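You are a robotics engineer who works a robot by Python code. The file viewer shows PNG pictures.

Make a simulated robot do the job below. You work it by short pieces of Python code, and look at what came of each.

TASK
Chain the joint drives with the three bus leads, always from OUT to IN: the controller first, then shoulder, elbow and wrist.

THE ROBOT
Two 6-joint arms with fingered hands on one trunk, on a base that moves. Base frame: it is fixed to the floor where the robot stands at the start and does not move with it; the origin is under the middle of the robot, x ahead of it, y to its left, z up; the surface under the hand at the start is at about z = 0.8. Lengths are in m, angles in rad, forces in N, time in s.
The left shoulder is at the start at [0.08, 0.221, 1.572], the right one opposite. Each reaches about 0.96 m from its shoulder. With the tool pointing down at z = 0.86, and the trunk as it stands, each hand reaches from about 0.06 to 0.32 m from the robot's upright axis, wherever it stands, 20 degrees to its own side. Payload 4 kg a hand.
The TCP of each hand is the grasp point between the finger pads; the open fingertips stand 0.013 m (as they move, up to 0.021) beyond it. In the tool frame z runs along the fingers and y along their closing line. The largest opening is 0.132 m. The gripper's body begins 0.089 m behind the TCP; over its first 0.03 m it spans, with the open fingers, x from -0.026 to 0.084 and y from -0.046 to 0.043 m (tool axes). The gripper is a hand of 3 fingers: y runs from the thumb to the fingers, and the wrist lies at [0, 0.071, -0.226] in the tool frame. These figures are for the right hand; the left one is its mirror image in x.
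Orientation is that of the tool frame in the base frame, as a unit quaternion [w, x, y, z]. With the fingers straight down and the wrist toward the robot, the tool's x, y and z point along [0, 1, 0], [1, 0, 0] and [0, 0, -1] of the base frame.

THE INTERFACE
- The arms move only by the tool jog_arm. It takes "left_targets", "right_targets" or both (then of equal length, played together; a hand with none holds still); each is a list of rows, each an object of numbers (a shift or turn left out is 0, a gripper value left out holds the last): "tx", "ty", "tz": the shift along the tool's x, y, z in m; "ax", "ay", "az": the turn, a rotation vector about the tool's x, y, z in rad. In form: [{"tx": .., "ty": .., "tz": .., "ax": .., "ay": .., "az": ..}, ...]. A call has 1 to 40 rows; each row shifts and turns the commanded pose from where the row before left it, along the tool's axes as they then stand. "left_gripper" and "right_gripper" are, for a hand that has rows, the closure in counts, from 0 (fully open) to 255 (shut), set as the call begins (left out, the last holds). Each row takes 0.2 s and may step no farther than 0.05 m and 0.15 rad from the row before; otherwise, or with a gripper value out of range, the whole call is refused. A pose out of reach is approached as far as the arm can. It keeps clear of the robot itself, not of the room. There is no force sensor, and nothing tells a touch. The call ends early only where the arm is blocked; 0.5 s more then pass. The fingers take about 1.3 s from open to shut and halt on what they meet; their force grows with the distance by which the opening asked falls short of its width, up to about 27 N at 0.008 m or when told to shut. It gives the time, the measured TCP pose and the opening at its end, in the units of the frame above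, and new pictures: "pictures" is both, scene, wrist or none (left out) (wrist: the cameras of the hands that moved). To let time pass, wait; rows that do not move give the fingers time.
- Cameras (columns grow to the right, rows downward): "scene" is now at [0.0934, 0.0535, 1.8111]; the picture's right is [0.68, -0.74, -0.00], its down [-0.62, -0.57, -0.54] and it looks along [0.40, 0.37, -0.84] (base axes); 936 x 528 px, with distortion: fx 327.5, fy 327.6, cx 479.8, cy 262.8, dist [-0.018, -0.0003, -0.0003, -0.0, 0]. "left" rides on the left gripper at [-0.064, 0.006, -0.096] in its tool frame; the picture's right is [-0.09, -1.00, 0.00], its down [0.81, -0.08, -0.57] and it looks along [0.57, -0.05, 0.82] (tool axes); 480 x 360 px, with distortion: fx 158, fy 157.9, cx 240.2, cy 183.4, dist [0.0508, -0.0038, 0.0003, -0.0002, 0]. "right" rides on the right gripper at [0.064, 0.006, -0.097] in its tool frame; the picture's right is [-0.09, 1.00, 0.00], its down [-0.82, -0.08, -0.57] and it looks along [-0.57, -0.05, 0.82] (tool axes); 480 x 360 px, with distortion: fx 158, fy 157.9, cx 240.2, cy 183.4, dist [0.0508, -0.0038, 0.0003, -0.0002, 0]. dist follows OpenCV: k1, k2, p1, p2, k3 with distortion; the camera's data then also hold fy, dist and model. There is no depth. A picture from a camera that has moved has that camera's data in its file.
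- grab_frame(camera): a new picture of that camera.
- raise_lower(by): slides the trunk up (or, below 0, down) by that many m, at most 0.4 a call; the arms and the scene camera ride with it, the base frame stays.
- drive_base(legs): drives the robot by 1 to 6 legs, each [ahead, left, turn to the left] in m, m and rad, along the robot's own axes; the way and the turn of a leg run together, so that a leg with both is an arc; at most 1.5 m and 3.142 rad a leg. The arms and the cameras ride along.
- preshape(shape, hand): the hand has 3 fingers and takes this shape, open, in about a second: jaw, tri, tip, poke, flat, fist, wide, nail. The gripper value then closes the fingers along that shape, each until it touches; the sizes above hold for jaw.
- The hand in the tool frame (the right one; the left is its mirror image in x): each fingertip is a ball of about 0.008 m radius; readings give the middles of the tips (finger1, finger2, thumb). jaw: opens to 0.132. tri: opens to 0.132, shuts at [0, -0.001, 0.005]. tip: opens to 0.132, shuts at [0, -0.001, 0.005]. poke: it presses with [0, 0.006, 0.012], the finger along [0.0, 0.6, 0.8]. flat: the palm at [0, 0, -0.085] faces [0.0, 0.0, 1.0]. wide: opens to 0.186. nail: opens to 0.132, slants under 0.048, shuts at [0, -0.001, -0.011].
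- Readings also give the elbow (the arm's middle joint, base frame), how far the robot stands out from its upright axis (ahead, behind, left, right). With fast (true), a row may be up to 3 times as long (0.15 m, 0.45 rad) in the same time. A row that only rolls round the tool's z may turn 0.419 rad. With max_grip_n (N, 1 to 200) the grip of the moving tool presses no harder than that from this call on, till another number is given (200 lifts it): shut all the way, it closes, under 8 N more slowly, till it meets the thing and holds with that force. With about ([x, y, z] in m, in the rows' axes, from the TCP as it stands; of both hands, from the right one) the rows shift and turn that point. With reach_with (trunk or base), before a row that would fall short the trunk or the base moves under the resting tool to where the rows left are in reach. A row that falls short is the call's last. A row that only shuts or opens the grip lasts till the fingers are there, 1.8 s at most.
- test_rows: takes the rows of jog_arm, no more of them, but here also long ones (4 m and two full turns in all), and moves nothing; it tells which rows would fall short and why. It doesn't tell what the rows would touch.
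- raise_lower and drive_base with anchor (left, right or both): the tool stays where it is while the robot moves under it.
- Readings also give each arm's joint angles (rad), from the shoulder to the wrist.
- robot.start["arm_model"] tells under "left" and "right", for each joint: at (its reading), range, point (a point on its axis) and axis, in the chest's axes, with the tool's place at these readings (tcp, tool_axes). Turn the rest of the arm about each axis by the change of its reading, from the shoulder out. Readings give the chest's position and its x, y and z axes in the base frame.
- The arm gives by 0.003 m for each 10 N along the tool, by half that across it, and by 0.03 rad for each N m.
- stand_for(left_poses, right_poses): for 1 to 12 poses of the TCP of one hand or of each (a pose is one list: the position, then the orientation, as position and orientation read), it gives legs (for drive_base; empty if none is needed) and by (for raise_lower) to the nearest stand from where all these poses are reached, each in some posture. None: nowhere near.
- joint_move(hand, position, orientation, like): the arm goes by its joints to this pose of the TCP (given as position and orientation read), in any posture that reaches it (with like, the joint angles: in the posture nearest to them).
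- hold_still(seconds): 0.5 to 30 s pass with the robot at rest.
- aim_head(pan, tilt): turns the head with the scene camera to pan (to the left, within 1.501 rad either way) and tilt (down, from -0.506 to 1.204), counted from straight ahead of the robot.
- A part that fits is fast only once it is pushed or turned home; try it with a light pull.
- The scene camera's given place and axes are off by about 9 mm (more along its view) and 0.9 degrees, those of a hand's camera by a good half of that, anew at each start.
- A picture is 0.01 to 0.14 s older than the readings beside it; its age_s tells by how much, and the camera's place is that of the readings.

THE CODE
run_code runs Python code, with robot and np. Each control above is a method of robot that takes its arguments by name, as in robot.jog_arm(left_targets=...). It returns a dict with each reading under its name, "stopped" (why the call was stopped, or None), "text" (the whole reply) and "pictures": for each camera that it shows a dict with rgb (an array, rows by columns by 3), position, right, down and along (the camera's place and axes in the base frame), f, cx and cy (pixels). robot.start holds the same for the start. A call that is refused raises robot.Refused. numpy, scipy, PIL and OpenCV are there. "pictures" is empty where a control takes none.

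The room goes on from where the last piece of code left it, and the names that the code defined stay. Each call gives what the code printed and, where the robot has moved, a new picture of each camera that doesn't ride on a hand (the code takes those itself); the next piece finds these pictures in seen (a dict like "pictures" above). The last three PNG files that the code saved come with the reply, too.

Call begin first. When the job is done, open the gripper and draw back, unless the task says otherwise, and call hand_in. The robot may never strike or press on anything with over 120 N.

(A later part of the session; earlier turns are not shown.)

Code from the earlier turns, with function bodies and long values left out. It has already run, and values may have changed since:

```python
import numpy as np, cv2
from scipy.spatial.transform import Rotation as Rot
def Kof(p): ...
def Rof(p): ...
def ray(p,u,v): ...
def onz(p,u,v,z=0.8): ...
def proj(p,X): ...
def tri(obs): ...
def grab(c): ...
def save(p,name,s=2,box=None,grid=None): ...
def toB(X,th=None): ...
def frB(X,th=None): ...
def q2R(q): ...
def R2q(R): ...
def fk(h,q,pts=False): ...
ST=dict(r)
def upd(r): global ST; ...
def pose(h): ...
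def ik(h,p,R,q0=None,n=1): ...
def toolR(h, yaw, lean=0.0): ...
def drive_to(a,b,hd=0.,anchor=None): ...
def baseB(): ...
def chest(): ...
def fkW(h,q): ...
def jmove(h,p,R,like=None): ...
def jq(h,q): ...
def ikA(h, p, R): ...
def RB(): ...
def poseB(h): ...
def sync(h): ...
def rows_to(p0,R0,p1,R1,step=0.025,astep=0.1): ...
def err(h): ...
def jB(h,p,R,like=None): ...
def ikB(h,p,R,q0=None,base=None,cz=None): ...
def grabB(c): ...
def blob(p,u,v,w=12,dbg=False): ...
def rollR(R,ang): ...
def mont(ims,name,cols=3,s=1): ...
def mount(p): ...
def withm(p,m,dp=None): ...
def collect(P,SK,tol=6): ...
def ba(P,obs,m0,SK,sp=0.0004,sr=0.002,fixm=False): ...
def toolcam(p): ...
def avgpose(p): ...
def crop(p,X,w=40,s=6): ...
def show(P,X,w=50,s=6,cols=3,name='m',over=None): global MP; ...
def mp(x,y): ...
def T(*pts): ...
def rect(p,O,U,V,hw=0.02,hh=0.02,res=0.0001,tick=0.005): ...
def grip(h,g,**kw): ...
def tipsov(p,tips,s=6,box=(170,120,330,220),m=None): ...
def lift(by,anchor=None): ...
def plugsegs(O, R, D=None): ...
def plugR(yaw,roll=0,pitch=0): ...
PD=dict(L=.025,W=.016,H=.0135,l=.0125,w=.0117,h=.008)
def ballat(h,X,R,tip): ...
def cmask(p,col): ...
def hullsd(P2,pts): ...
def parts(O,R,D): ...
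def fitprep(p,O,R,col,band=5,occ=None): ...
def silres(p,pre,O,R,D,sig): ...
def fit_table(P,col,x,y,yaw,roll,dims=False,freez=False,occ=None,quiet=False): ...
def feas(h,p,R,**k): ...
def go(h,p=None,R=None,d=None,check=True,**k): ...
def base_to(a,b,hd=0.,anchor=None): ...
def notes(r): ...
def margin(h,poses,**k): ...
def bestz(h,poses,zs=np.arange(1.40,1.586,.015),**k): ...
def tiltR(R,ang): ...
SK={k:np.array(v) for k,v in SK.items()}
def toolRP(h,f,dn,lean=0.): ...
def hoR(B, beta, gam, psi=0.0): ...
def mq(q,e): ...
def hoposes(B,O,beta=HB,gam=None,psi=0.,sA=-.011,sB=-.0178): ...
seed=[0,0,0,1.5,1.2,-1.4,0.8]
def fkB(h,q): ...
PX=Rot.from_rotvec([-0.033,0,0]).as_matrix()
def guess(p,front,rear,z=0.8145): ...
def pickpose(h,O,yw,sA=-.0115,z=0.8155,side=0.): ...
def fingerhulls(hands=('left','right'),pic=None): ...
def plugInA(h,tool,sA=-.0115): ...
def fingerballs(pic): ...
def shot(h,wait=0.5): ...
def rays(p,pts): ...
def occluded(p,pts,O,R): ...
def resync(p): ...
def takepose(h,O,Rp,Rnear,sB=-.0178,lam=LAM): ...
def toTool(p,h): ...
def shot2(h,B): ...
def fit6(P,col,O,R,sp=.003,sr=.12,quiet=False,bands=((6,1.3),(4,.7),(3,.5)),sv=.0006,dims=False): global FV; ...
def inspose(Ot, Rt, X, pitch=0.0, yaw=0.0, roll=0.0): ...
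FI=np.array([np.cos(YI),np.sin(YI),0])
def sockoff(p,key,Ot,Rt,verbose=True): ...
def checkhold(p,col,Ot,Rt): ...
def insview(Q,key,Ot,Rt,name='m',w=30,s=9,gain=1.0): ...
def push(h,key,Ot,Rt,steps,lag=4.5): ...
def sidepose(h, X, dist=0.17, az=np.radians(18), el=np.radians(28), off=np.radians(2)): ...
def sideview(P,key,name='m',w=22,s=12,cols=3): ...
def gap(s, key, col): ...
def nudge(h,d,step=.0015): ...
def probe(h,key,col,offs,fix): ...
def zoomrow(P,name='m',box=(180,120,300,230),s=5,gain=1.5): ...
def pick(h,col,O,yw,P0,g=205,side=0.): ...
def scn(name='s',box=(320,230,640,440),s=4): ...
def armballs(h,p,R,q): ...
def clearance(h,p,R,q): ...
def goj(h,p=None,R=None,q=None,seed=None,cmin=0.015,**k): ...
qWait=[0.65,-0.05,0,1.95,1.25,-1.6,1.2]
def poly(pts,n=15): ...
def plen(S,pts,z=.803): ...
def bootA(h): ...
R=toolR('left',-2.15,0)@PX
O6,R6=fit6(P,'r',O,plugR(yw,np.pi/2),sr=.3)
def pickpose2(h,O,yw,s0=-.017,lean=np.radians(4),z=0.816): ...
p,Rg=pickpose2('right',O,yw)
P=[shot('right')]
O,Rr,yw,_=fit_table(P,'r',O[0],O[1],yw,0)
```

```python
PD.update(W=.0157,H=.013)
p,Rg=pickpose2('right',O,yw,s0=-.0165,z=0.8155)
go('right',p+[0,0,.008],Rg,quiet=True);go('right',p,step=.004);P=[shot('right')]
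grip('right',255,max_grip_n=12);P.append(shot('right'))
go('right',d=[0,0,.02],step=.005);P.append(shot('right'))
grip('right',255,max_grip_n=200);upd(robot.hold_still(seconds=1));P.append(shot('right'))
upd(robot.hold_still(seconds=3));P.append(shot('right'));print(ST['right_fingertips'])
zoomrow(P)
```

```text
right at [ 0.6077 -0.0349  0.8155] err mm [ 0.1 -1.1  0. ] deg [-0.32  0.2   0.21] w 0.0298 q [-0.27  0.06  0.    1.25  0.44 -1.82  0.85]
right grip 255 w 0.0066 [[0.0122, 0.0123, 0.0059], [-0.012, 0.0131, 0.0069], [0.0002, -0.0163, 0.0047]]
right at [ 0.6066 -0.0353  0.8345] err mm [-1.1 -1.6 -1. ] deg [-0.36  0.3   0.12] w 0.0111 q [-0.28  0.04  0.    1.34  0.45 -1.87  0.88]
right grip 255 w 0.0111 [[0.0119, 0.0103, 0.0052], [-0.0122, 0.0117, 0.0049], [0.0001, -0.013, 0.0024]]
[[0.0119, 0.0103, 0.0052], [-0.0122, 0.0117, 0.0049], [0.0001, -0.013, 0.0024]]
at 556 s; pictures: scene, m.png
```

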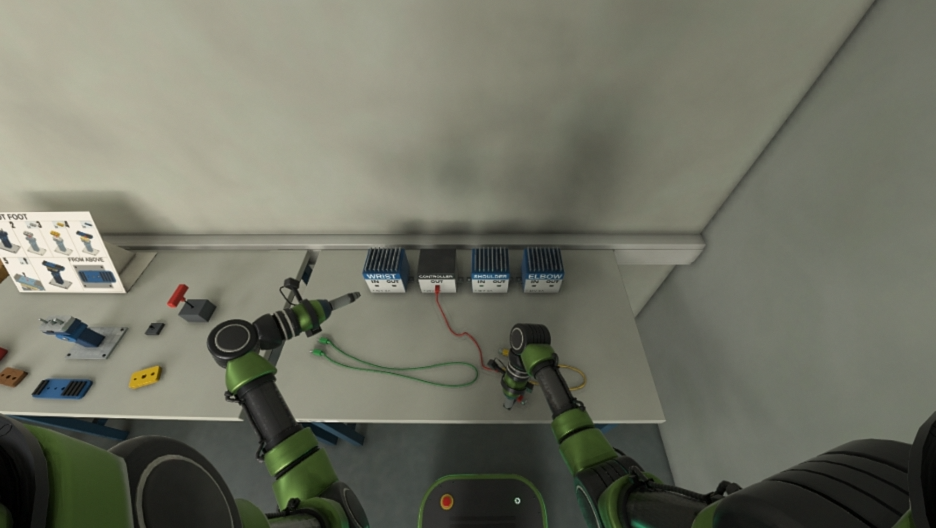

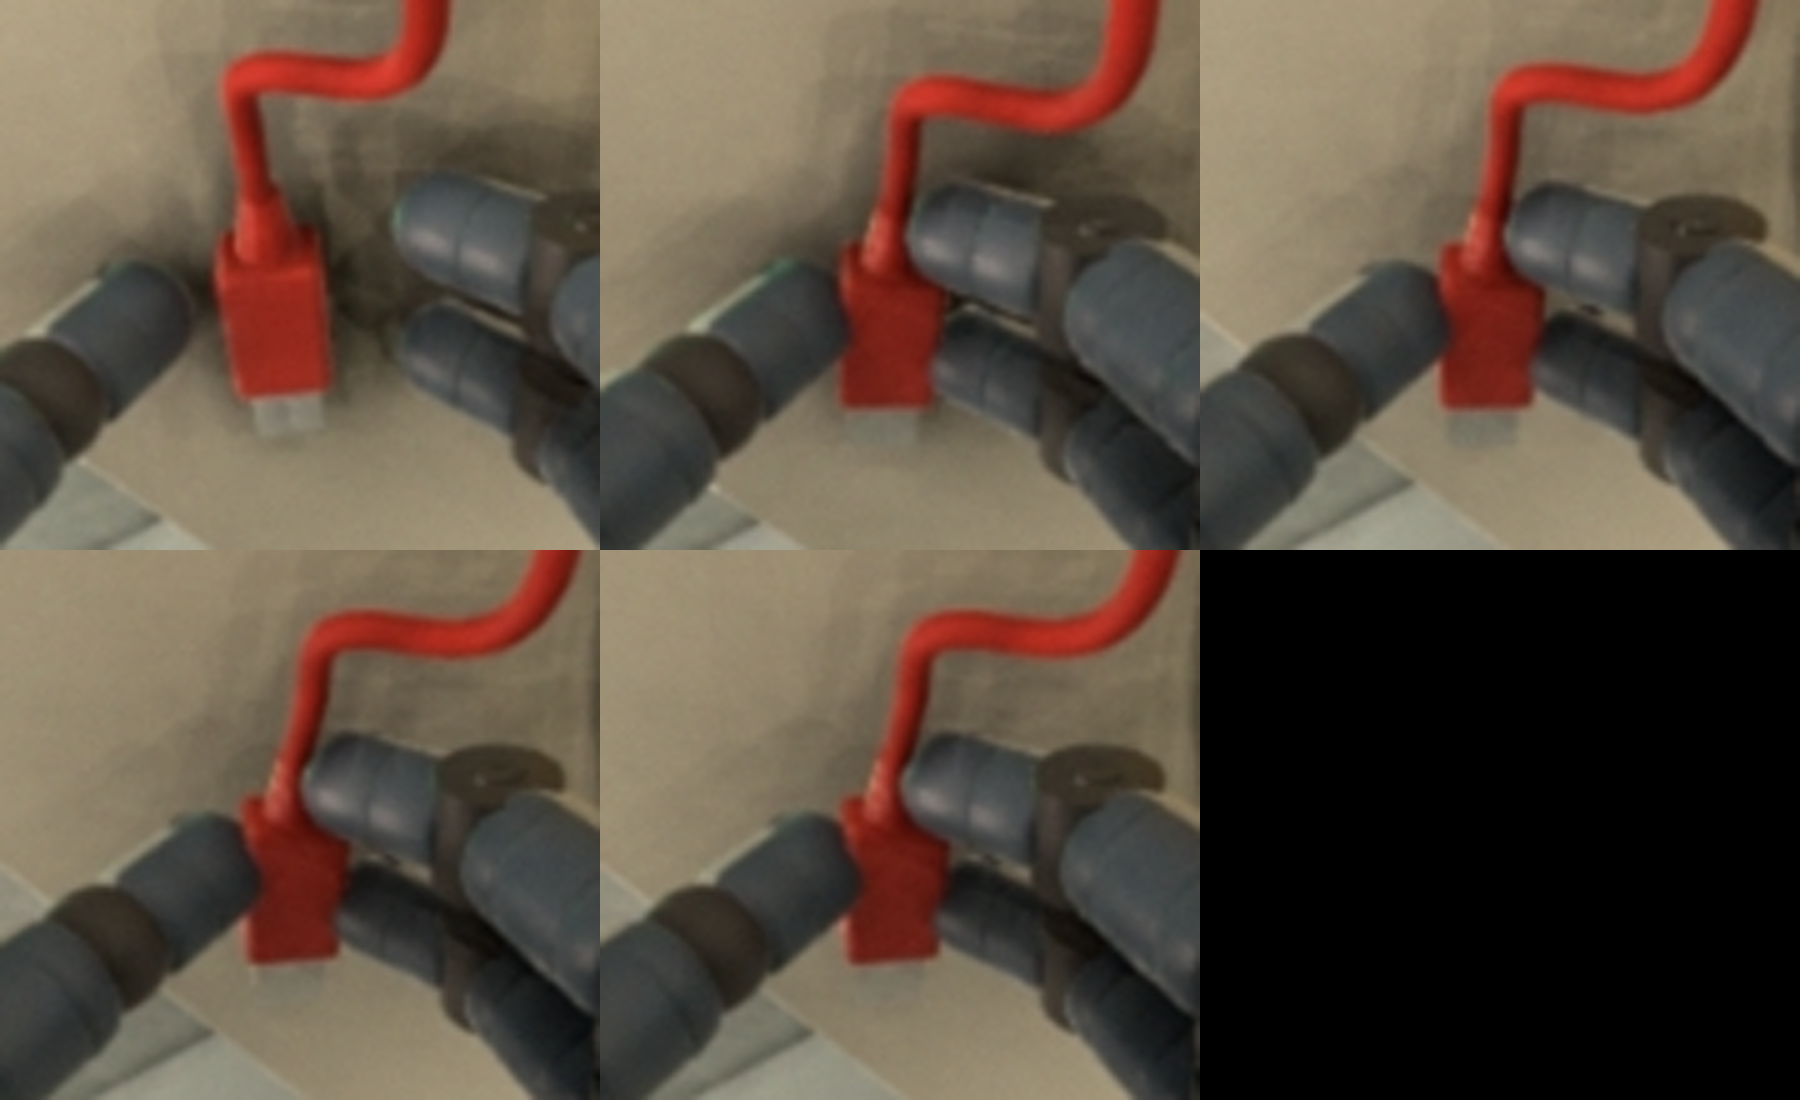

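```python
go('right',d=[0,0,.02])
goj('right',[0.72,0.03,0.91],toolR('right',0.0,0.07),seed=[-.5,.2,0,1.2,-.6,-1.6,-1],dq=.05)
grip('left',225)
def obspose(h,O,f,el=35,fw=.06,back=.04,lean=0.):
    sg=1 if h=='right' else -1;s_=np.cross([0,0,1.],f);s_/=np.linalg.norm(s_);dn=sg*s_*np.cos(np.radians(el))+np.array([0,0,-1.])*np.sin(np.radians(el))
    R=toolRP(h,f,dn,lean);return O+f*fw-dn*back,R
t,R=poseB('right');Og=t-R[:,0]*.018+R[:,2]*.008
for el in(20,35):
    p,Ro=obspose('left',Og,np.array([1.,0,0]),el=el)
    for sd_ in([0,0,0,1.5,1.2,-1.4,2.5],[0,0,0,1.5,-1.2,1.4,-1],[0,0,0,1.5,1.2,-1.4,-2.5]): print(el,feas('left',p,Ro,q0=sd_))
```

```text
right at [ 0.608  -0.0361  0.8543] err mm [ 0.4 -2.3 -1.2] deg [-0.36  0.3   0.12] w 0.011 q [-0.28  0.02  0.    1.41  0.46 -1.93  0.91]
 clearance (arm,boxes,top,wall) [0.187 0.189 0.05  0.398] start [0.3   0.261 0.051 0.438]
right at [0.7198 0.029  0.9088] err [-0.2 -1.  -1.2] [-0.48  0.14 -0.13] w 0.011 q [-0.58  0.26  0.    1.26 -0.64 -1.84 -1.04]
left grip 225 w 0.0151 [[-0.0125, 0.0153, 0.0048], [0.0128, 0.0158, 0.0046], [-0.0006, -0.0172, 0.0045]]
20 (np.False_, array([-0.1605,  0.5295,  0.    ,  0.0349,  2.0134, -0.4411,  3.002 ]))
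20 (np.True_, array([-0.06  ,  0.4284,  0.    ,  0.7795, -2.5835,  1.2293,  1.4363]))
20 (np.True_, array([-0.0599,  0.4281,  0.    ,  0.7801,  0.5581, -1.2295, -1.7053]))
35 (np.False_, array([-0.2937,  0.578 ,  0.    ,  0.0349,  2.1315, -0.0989,  3.002 ]))
35 (np.False_, array([-0.1509,  0.372 ,  0.    ,  1.0264, -2.8623,  1.3668,  1.6711]))
35 (np.True_, array([-0.1563,  0.3691,  0.    ,  1.038 ,  0.2639, -1.3736, -1.4599]))
at 568 s; pictures: scene
```

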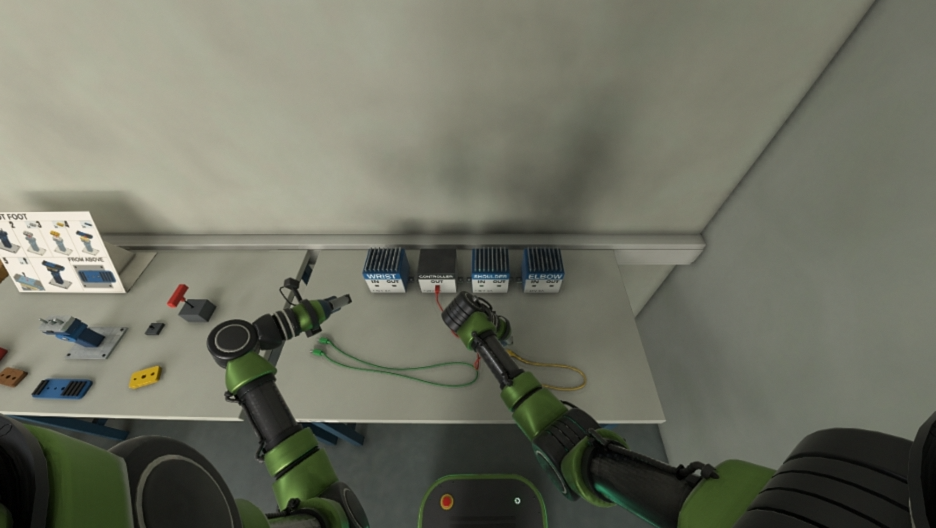

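```python
sdS=[0,0,0,1.5,1.6,-1.4,1.2]
V=[]
for az,el,dist in((5,15,.19),(-30,15,.16)):
    p,Ro=sidepose('left',Og,dist=dist,az=np.radians(az),el=np.radians(el),off=np.radians(8))
    ok,q=feas('left',p,Ro,q0=sdS);print(az,p,ok,q,clearance('left',p,Ro,q))
```

```text
5 [0.6841 0.1096 0.9332] True [ 0.1684  0.1934  0.      0.6365  1.9182 -1.8486  0.8079] [0.0052 0.2035 0.0562 0.4128]
-30 [0.7265 0.0981 0.933 ] False [ 0.0816  0.5896  0.      0.2129  1.595  -2.0071  0.9659] [-0.0107  0.0876  0.0618  0.2976]
at 568 s; pictures: none, as the robot has not moved
```

```python
p,Ro=sidepose('left',Og,dist=.215,az=np.radians(8),el=np.radians(12),off=np.radians(8))
goj('left',p,Ro,seed=sdS)
V=list(shot2('left','right'))
for yaw_ in(-0.5,0.7):
    R=toolR('right',yaw_,0.07);pp=Og+R[:,0]*.018-R[:,2]*.008
    try: goj('right',pp,R,dq=.06);V+=list(shot2('left','right'))
    except RuntimeError as e: print(e)
VT=[toTool(v,'right') for v in V[:2]+V[3::2]]
Rt0=np.array([[-1,0,0],[0,-1,0],[0,0,1.]]);Rt0=Rot.from_rotvec([0,.07,0]).as_matrix()@Rt0;Ot0=np.array([-.018,0,.009])
Ot,Rt=fit6(VT,'r',Ot0,Rt0,sv=[.0001]+[.0012]*(len(VT)-1),sr=.25)
Ot,Rt=fit6(VT,'r',Ot,Rt,sv=[.0001]+[.0012]*(len(VT)-1));print(Ot,Rt)
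def showT(VT,Ot,Rt,w=25,s=12,cols=2):
    show([dict(p,position=p['position']-v[:3],rgb=np.clip(p['rgb']*1.5,0,255).astype(np.uint8)) for p,v in zip(VT,FV)],Ot-Rt[:,0]*.008,w=w,s=s,cols=cols,over=plugsegs(Ot,Rt))
showT(VT,Ot,Rt)
```

```text
clearance (arm,boxes,top,wall) [0.028 0.19  0.044 0.382] start [0.186 0.24  0.288 0.392]
left at [0.6754 0.1316 0.9341] err [-0.9 -0.8  0.5] [-0.2   0.31  0.15] w 0.0152 q [ 0.24  0.16  0.    0.64  1.95 -1.9   0.79]
infeasible [-0.5405  0.396   0.      1.0502 -0.4243 -2.0071 -0.5805]
 clearance (arm,boxes,top,wall) [0.028 0.184 0.1   0.394] start [0.028 0.193 0.105 0.403]
right at [0.7245 0.0142 0.9064] err [ 0.5 -2.5 -2.5] [-0.21  0.1  -0.25] w 0.011 q [-0.54  0.11  0.    1.46 -0.69 -1.42 -1.65]
fit6 d(f,w,t) mm [-1.1 -1.8 -2.2] rot deg [-4.2 -5.2  5.7] sd [0.6 0.2 0.7] [1.5 1.5 0.8] views [[-0.0, -0.0, -0.0, 0.1], [0.5, 0.2, 1.1, 0.0], [0.6, 0.2, 0.1, -0.2]] rms 0.128 
fit6 d(f,w,t) mm [0.1 0.  0.1] rot deg [0.1 0.3 0.1] sd [0.6 0.2 0.6] [1.5 1.4 0.8] views [[-0.0, -0.0, -0.0, 0.1], [0.4, 0.2, 1.1, 0.0], [0.7, 0.3, 0.0, -0.2]] rms 0.126 
[-0.0169  0.0002  0.0081] [[-0.983   0.0918  0.159 ]
 [-0.1035 -0.9923 -0.0673]
 [ 0.1517 -0.0826  0.985 ]]
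at 575 s; pictures: scene, m.png
```

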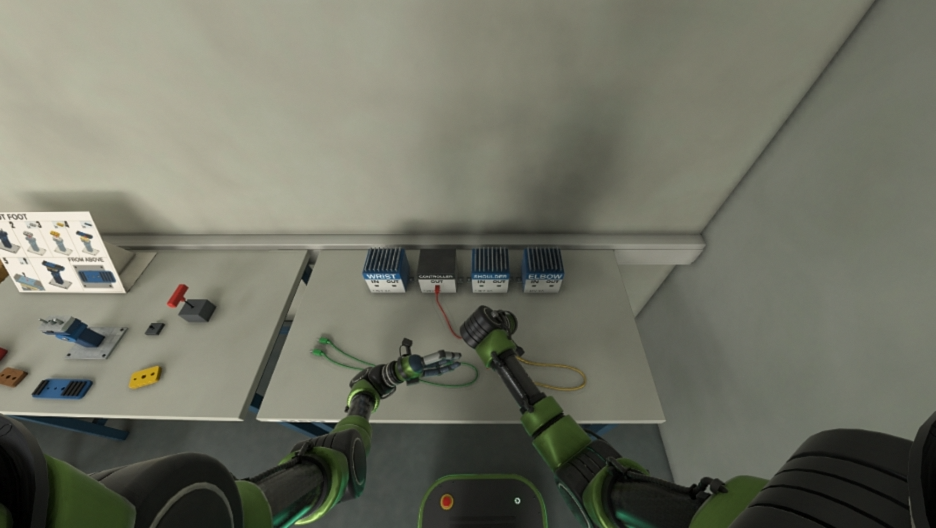

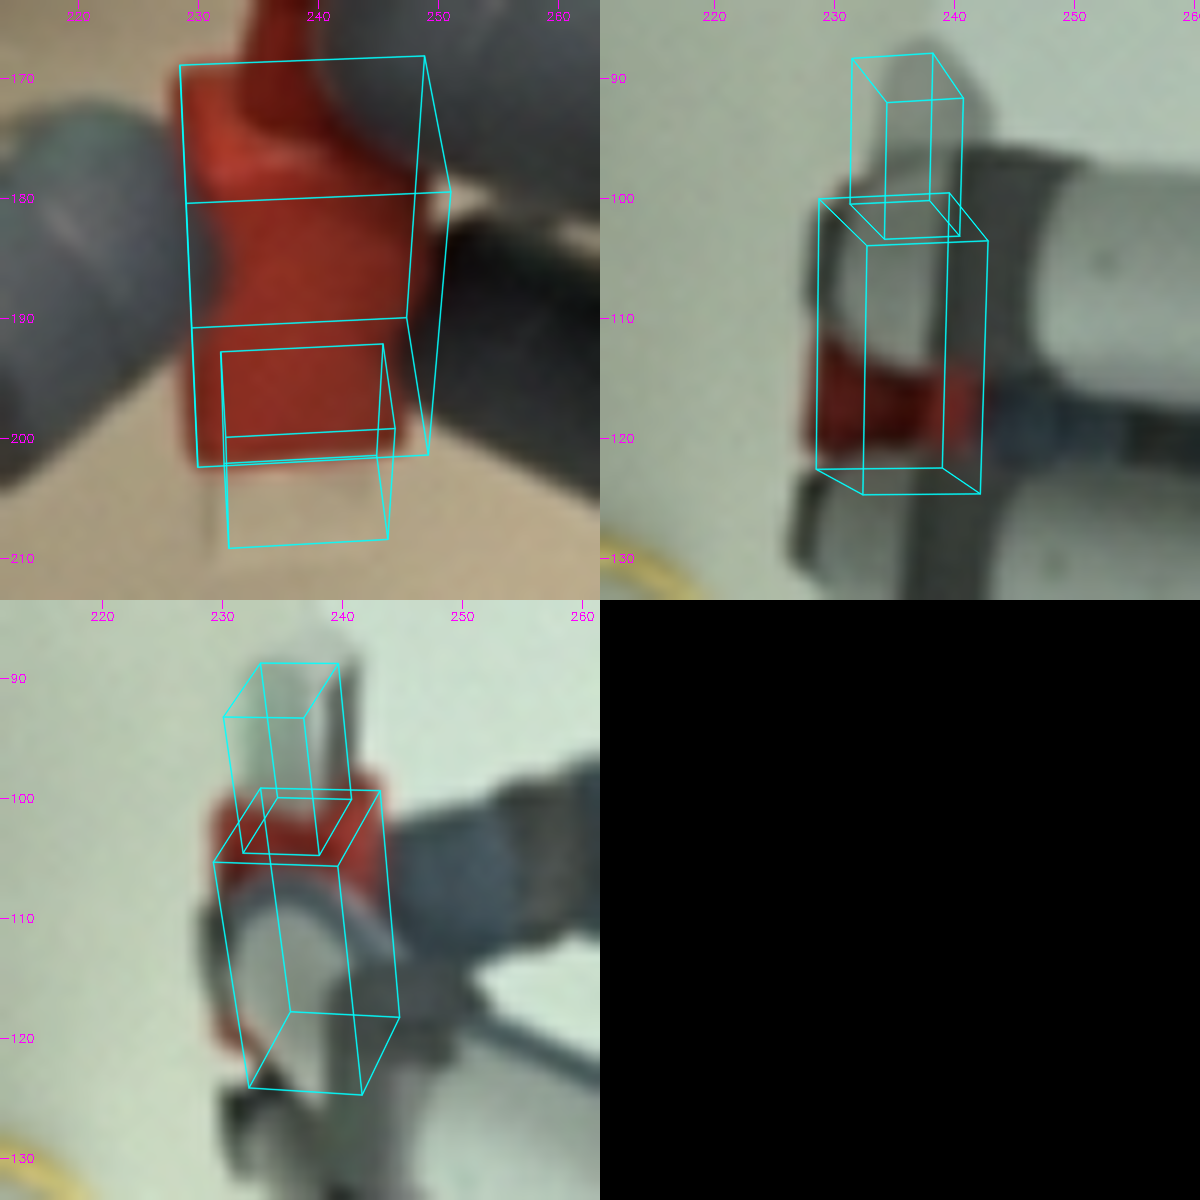

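```python
def stretch(im):
    im=im.astype(float);lo,hi=np.percentile(im,1),np.percentile(im,99.5);return (np.clip((im-lo)/(hi-lo),0,1)**.85*255).astype(np.uint8)
def showraw(P,X,w=22,s=14,cols=3,name='m'):
    Q_=[]
    for p in P:
        u,v=np.round(proj(p,X)[0]).astype(int);im=p['rgb'].copy();im[v-w:v+w,u-w:u+w]=stretch(im[v-w:v+w,u-w:u+w]);Q_.append(dict(p,rgb=im))
    show(Q_,X,w=w,s=s,cols=cols,name=name)
showraw(VT,Ot-Rt[:,0]*.007,w=24,s=13)
```

```text
at 575 s; pictures: m.png
```

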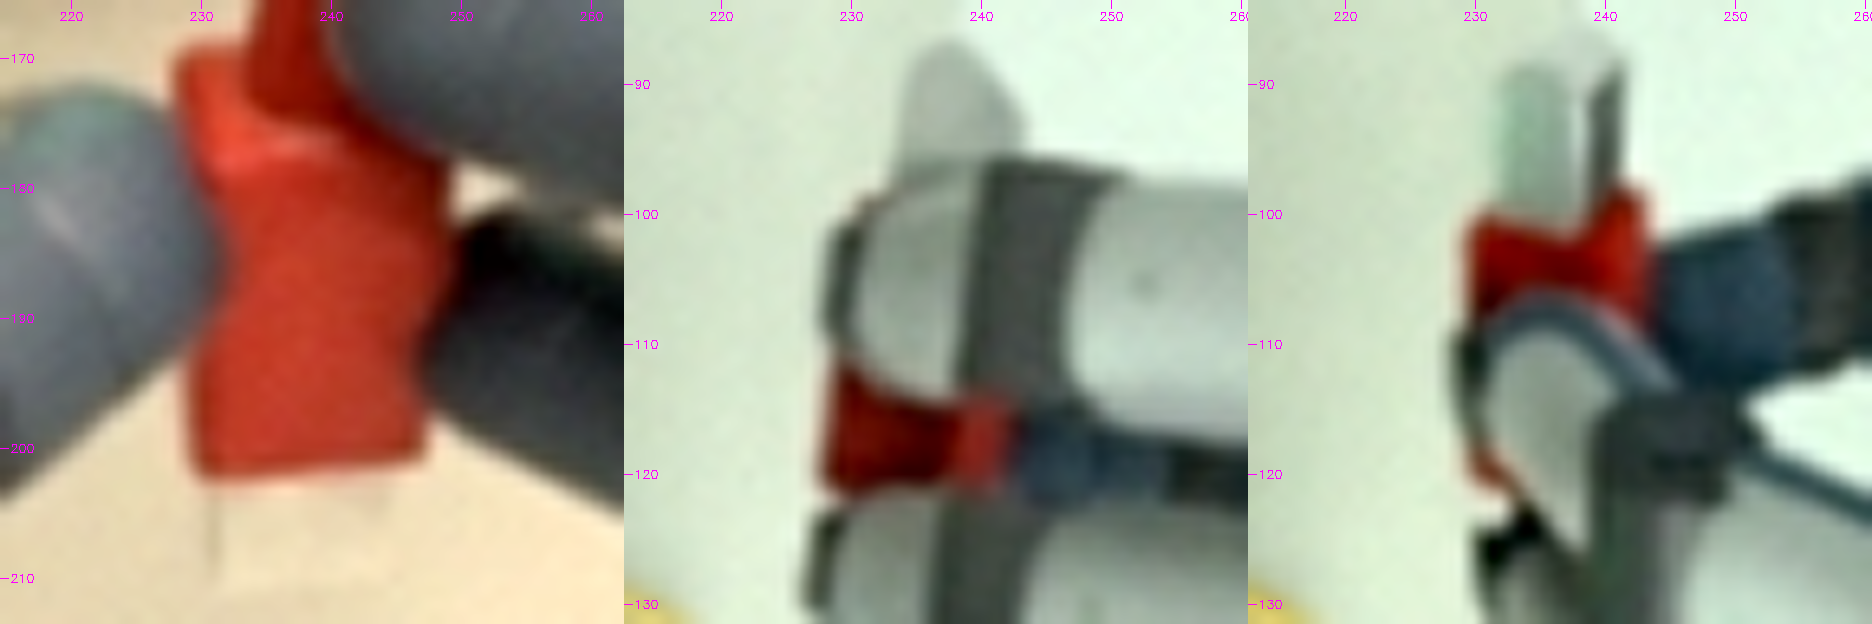

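```python
showT(VT,Ot,Rt)
```

```text
at 575 s; pictures: m.png
```

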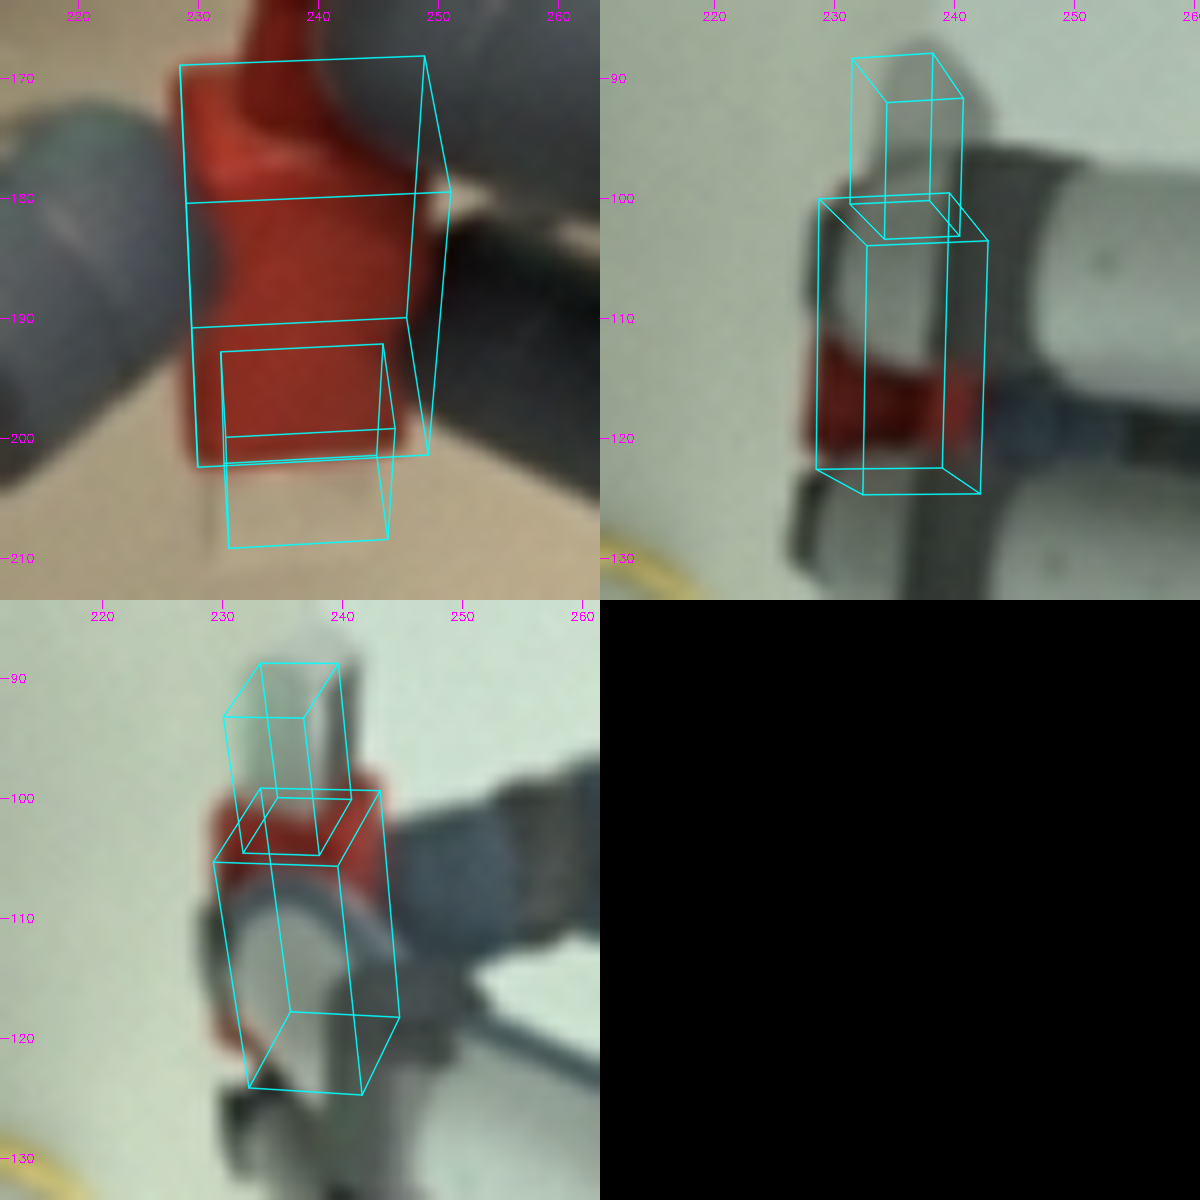

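```python
def adj(Ot,Rt,d=(0,0,0),rv=(0,0,0),c0=.012):
    c=Ot-Rt[:,0]*c0+Rt@(np.array(d)/1000);R=Rt@Rot.from_rotvec(np.radians(rv)).as_matrix();return c+R[:,0]*c0,R
def angs(Rt): 
    f=Rt[:,0];return 'lean %.1f yaw %.1f roll %.1f'%tuple(np.degrees([np.arcsin(f[2]),np.arctan2(f[1],abs(f[0])),np.arcsin(Rt[2,1])]))
print(angs(Rt),FV)
# columns of Rt: f, w, t(=down). nose up = rotate f toward -t
O2,R2=adj(Ot,Rt,(0,0,0),(0,5.3,0));print(O2,angs(R2))
showT(VT,O2,R2)
```

```text
lean 8.7 yaw -6.0 roll -4.7 [[-0.     -0.     -0.      0.064 ]
 [ 0.0004  0.0002  0.0011  0.0105]
 [ 0.0007  0.0003  0.     -0.1637]]
[-0.0171  0.0003  0.007 ] lean 3.4 yaw -5.6 roll -4.7
at 575 s; pictures: m.png
```

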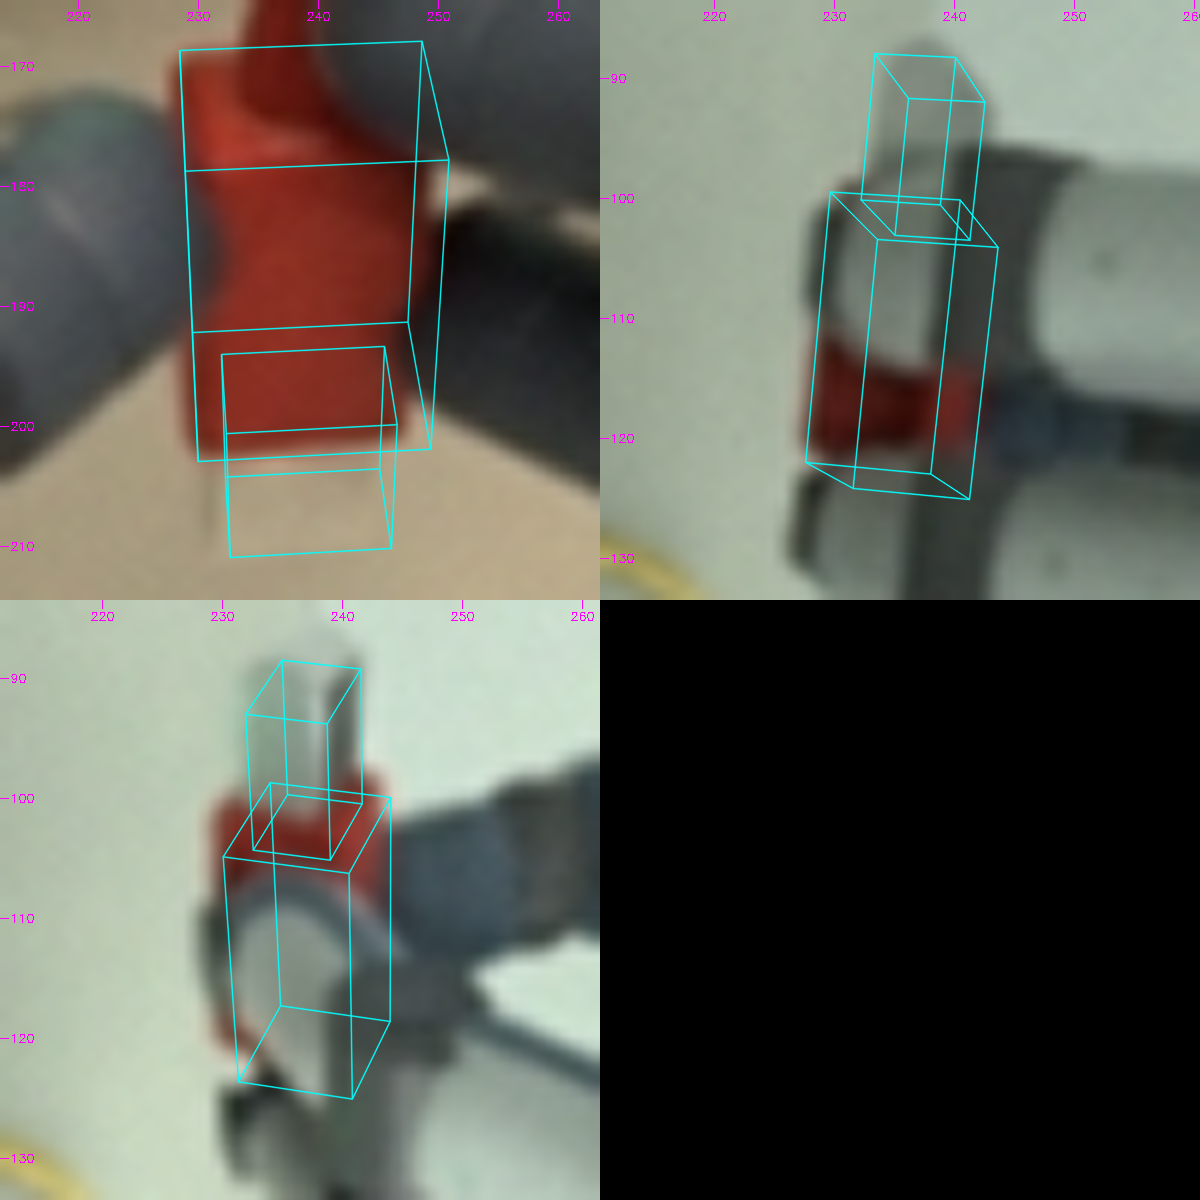

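```python
Ot,Rt=adj(O2,R2,(0.3,0.9,0.3),(0,0,0));print(Ot,angs(Rt),ST['right_fingertips'])
t,R=poseB('left');print(t,R.round(2),np.round(ST['left_joint angles'],2))
sync('left')
go('left',d=-R[:,2]*.06)
goj('left',q=qWait)
S=scn(box=(280,130,680,440),s=3)
```

```text
[-0.0173 -0.0007  0.0072] lean 3.4 yaw -5.6 roll -4.7 [[0.0119, 0.0103, 0.0052], [-0.012, 0.0115, 0.0061], [0.0001, -0.013, 0.0024]]
[0.6754 0.1316 0.9342] [[-0.96 -0.    0.28]
 [-0.27  0.21 -0.94]
 [-0.05 -0.98 -0.2 ]] [ 0.24  0.16  0.    0.64  1.95 -1.9   0.79]
Traceback (most recent call last):
  File "code95", line 4, in <module>
    go('left',d=-R[:,2]*.06)
    ~~^^^^^^^^^^^^^^^^^^^^^^
  File "code30", line 14, in go
    if not ok: raise RuntimeError(f'infeasible at {i}/{n} {q}')
               ^^^^^^^^^^^^^^^^^^^^^^^^^^^^^^^^^^^^^^^^^^^^^^^^
RuntimeError: infeasible at 1/1 [ 0.4181  0.1337  0.      0.726   1.8652 -2.0071  0.91  ]
at 575 s; pictures: none, as the robot has not moved
```

```python
goj('left',q=qWait,dry=True)
q1=np.array(ST['left_joint angles']);q1[1]-=.12;q1[0]+=.05
goj('left',q=q1,dry=True)
```

```text
clearance (arm,boxes,top,wall) [0.049 0.19  0.055 0.382] start [0.046 0.223 0.045 0.432]
path [[0.675, 0.132, 0.934], [0.695, 0.154, 0.944], [0.714, 0.182, 0.956], [0.731, 0.215, 0.971], [0.745, 0.251, 0.991], [0.754, 0.292, 1.016], [0.759, 0.334, 1.048], [0.757, 0.377, 1.085]] q [ 0.65 -0.05  0.    1.95  1.25 -1.6   1.2 ]
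 clearance (arm,boxes,top,wall) [0.047 0.225 0.012 0.435] start [0.046 0.223 0.045 0.432]
path [[0.675, 0.132, 0.934], [0.653, 0.132, 0.922], [0.63, 0.131, 0.911], [0.607, 0.129, 0.901]] q [ 0.29  0.04  0.    0.64  1.95 -1.9   0.79]
at 575 s; pictures: none, as the robot has not moved
```

```python
goj('left',q=qWait)
S=scn(box=(280,130,680,440),s=3)
p_,R_=inspose(Ot,Rt,SK['sIN']-FI*.07);p1_,R1_=inspose(Ot,Rt,SK['sIN']+FI*.008)
sd=[0,.2,0,1.2,-.8,-1.3,-1]
print(np.round(ST['right_joint angles'],2))
for a in(.28,.31,.34):
  for b in(.15,.2,.25,.29):
    z,m=bestz('right',[(p_,R_),(p1_,R1_)],base=(a,b,0),seed=sd);print(a,b,round(z,3),round(m,3),ikB('right',p1_,R1_,q0=sd,base=(a,b,0),cz=z)[0].round(2))
```

```text
clearance (arm,boxes,top,wall) [0.049 0.19  0.055 0.382] start [0.046 0.223 0.045 0.432]
left at [0.7534 0.3998 1.1044] err [ 0.8  1.3 -2.1] [ 0.04 -0.28 -0.29] w 0.0152 q [ 0.66 -0.06  0.    1.96  1.26 -1.61  1.19]
[-0.54  0.11  0.    1.46 -0.69 -1.41 -1.65]
0.28 0.15 1.4 0.206 [-0.3   0.69  0.    0.82 -0.62 -1.6  -1.32]
0.28 0.2 1.4 0.246 [-0.22  0.64  0.    0.91 -0.62 -1.59 -1.41]
0.28 0.25 1.4 0.27 [-0.14  0.6   0.    0.97 -0.62 -1.56 -1.49]
0.28 0.29 1.4 0.28 [-0.07  0.59  0.    1.   -0.62 -1.53 -1.55]
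0.31 0.15 1.43 0.242 [-0.31  0.59  0.    0.9  -0.62 -1.6  -1.3 ]
0.31 0.2 1.43 0.277 [-0.23  0.54  0.    0.99 -0.62 -1.58 -1.39]
0.31 0.25 1.415 0.302 [-0.14  0.5   0.    1.1  -0.62 -1.59 -1.5 ]
0.31 0.29 1.415 0.33 [-0.07  0.49  0.    1.12 -0.62 -1.55 -1.56]
0.34 0.15 1.46 0.266 [-0.33  0.5   0.    0.97 -0.61 -1.59 -1.27]
0.34 0.2 1.46 0.299 [-0.24  0.45  0.    1.05 -0.62 -1.56 -1.36]
0.34 0.25 1.445 0.342 [-0.15  0.41  0.    1.16 -0.62 -1.56 -1.47]
0.34 0.29 1.43 0.355 [-0.08  0.39  0.    1.23 -0.62 -1.56 -1.56]
at 579 s; pictures: scene, s.png
```

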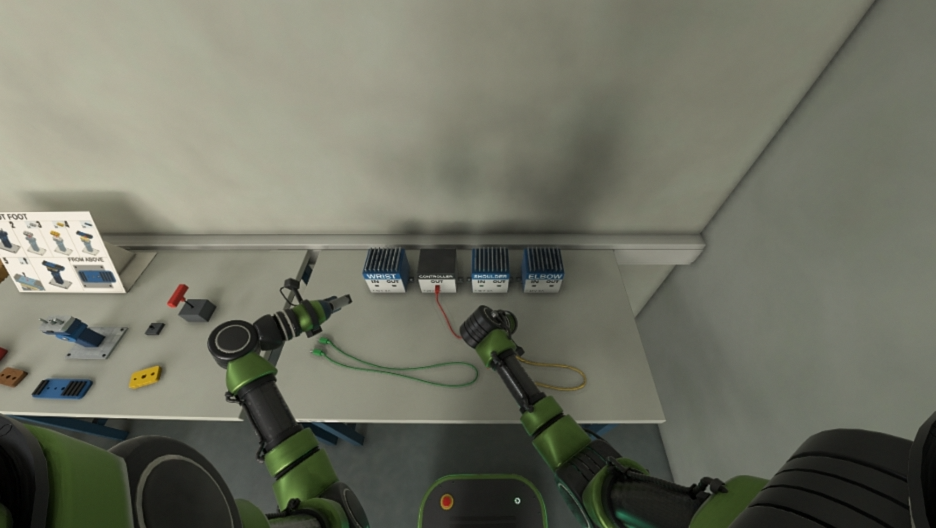

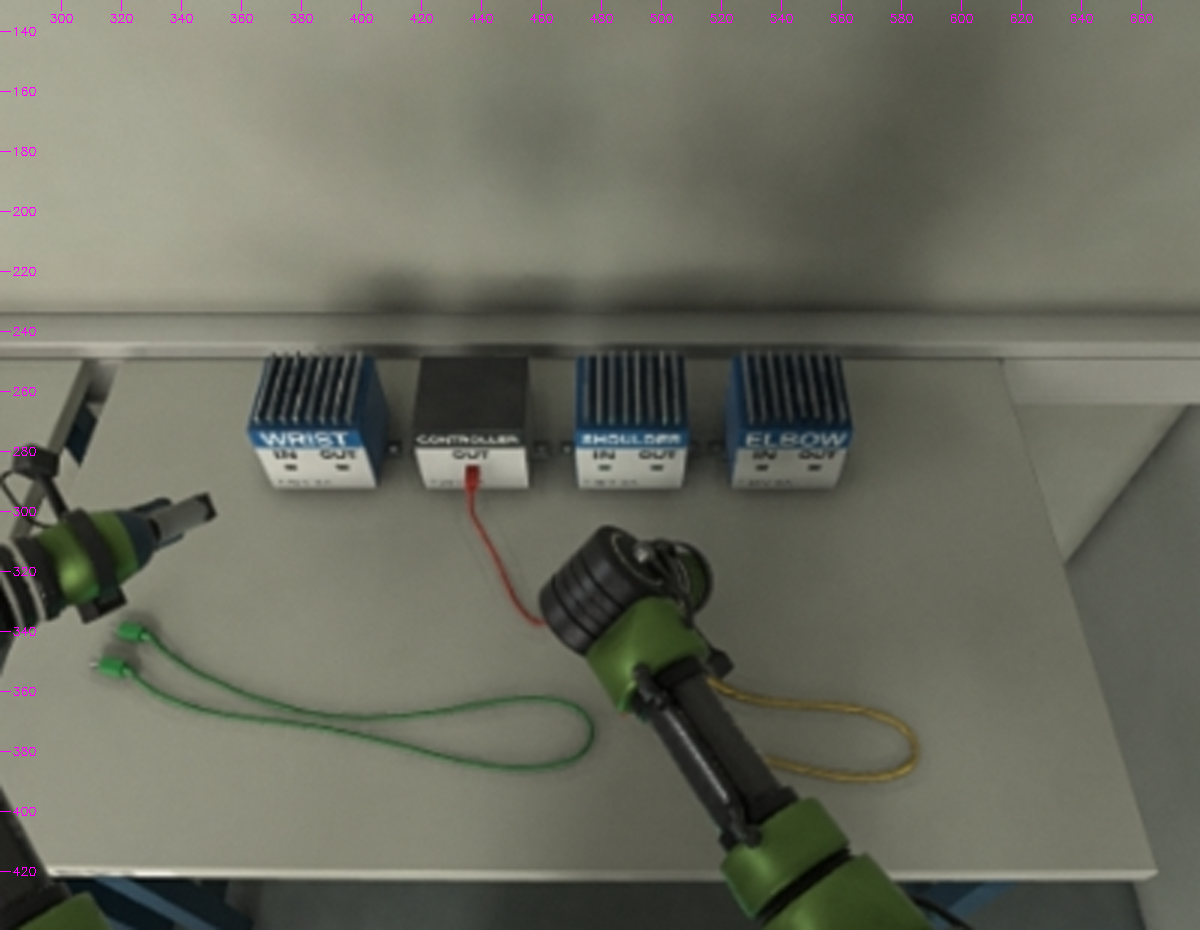

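```python
for px in[(195,310),(178,295),(155,328),(110,293),(95,215)]:
    print(px,onz(S,*px,0.80).round(3),onz(S,*px,0.95).round(3))
print(armballs('left',*poseB('left'),ST['left_joint angles']).round(3))
sync('right')
go('right',[.76,.03,.905],R_)
P=[shot('right')];save(P[0],'r',s=2)
```

```text
(195, 310) [0.913 1.057 0.8  ] [0.826 0.906 0.95 ]
(178, 295) [0.975 1.154 0.8  ] [0.879 0.988 0.95 ]
(155, 328) [0.843 1.158 0.8  ] [0.767 0.992 0.95 ]
(110, 293) [0.983 1.416 0.8  ] [0.885 1.211 0.95 ]
(95, 215) [1.397 1.782 0.8  ] [1.237 1.521 0.95 ]
[[0.753 0.4   1.104 0.03 ]
 [0.718 0.408 1.139 0.055]
 [0.676 0.417 1.181 0.048]
 [0.726 0.446 1.218 0.03 ]
 [0.63  0.454 1.212 0.045]
 [0.585 0.501 1.236 0.065]
 [0.517 0.449 1.218 0.05 ]
 [0.449 0.398 1.2   0.05 ]
 [0.381 0.346 1.182 0.05 ]
 [0.314 0.294 1.164 0.07 ]]
right at [0.7588 0.0318 0.9055] err mm [-1.2  1.8  0.5] deg [-0.28  0.34  0.  ] w 0.011 q [-0.51  0.33  0.    1.17 -0.59 -1.71 -1.14]
at 581 s; pictures: scene, r.png
```

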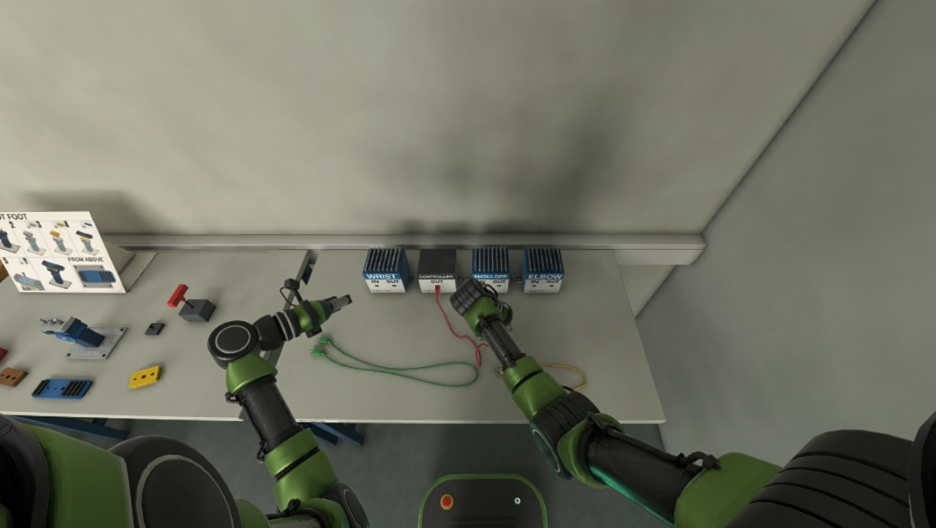

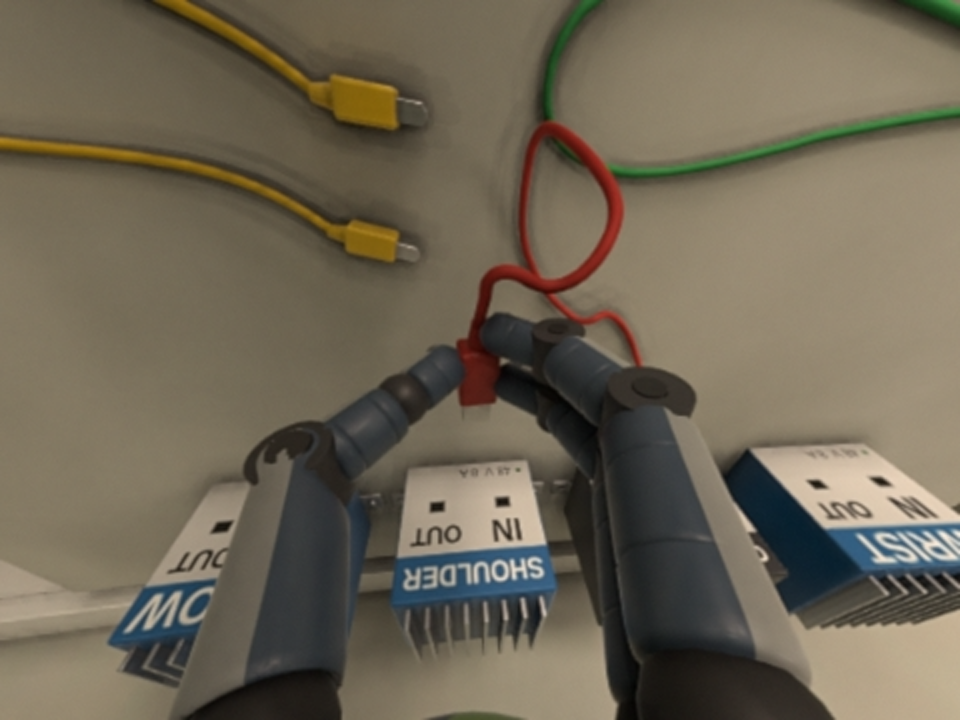

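```python
r=base_to(.32,.24,0,anchor='right');print(baseB(),poseB('right')[0],notes(r) if r else '')
go('right',[.83,.05,.885],R_)
lift(1.45-ST['chest position'][2],anchor='right')
p_,R_=inspose(Ot,Rt,SK['sIN']-FI*.06)
go('right',p_,R_)
P=[shot('right')];sockoff(P[0],'sIN',Ot,Rt);save(P[0],'r',s=2);insview(P,'sIN',Ot,Rt,w=36,s=10)
```

```text
base [ 0.3152  0.2305 -0.0023]
[ 0.3152  0.2305 -0.0023] [0.7586 0.0296 0.9075] []
right at [0.8303 0.0509 0.8848] err mm [ 0.3  0.9 -0.2] deg [-0.3   0.22  0.24] w 0.011 q [-0.22  0.12  0.    1.4  -0.63 -1.55 -1.39]
chest z 1.4526 left [0.846  0.5683 1.0153] right [0.8294 0.0498 0.8856]
right at [0.8879 0.0567 0.8505] err mm [-0.3 -0.1 -0.1] deg [-0.21 -0.01 -0.24] w 0.0109 q [-0.2   0.27  0.    1.36 -0.63 -1.64 -1.46]
sIN seen at [0.9658 0.057  0.8444] area 1.34 tip->socket (f,b,z) mm [46.9  0.3  0.3]
at 591 s; pictures: scene, r.png, m.png
```

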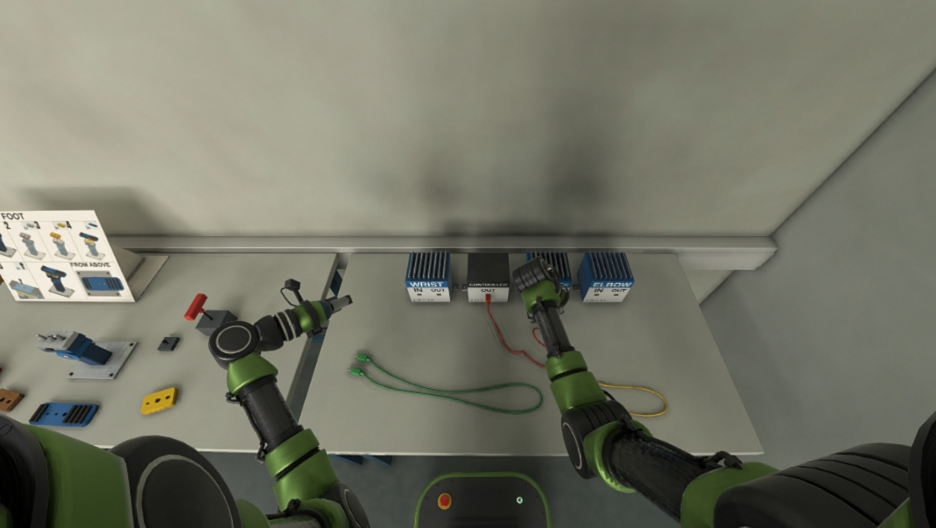

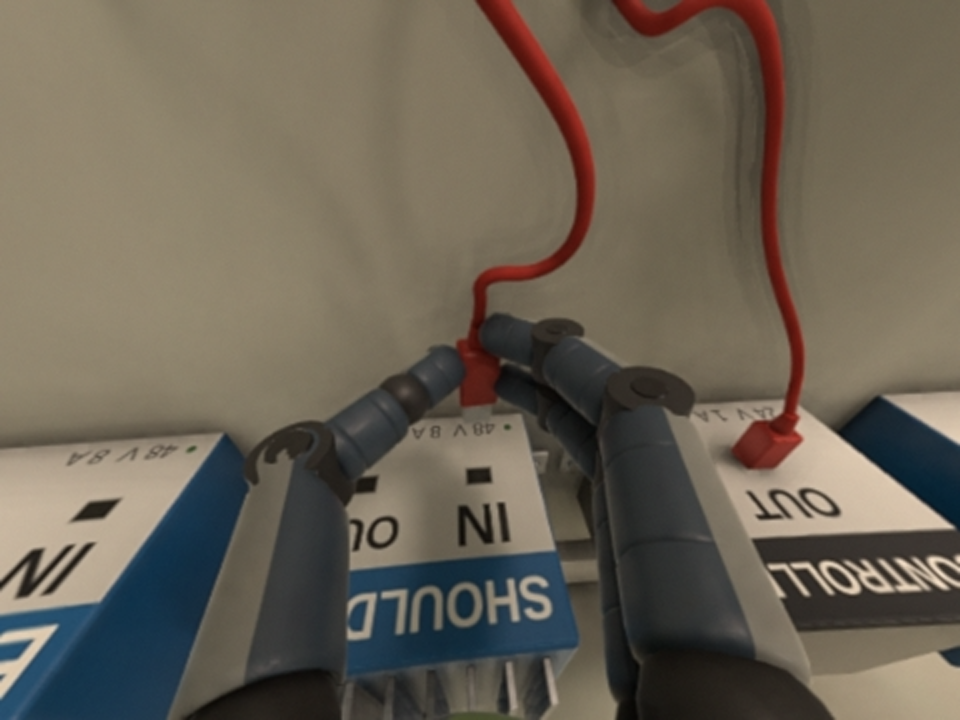

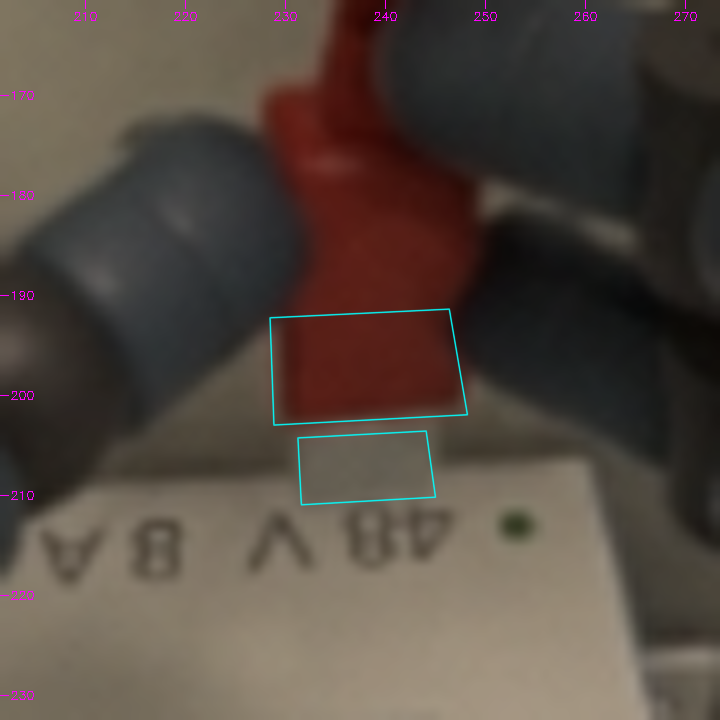

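```python
for dist,az,el in[(.23,15,26),(.22,20,20),(.2,22,18),(.2,28,16)]:
    ps=sidepose('left',SK['sIN'],dist=dist,az=np.radians(az),el=np.radians(el));ok,q=feas('left',*ps,q0=seed);print(dist,az,el,ps[0].round(3),ok,q.round(2),clearance('left',*ps,q).round(3))
```

```text
0.23 15 26 [0.879 0.159 0.906] True [-0.16  0.23  0.    0.98  1.94 -1.33  0.99] [0.022 0.016 0.072 0.223]
0.22 20 20 [0.872 0.148 0.889] True [-0.21  0.23  0.    0.84  2.13 -1.34  0.77] [0.012 0.032 0.034 0.242]
0.2 22 18 [0.875 0.128 0.879] True [-0.26  0.29  0.    0.68  2.23 -1.36  0.64] [-0.006  0.033  0.015  0.243]
0.2 28 16 [0.867 0.12  0.874] True [-0.33  0.25  0.    0.7   2.37 -1.3   0.5 ] [-0.011  0.054  0.002  0.264]
at 591 s; pictures: none, as the robot has not moved
```

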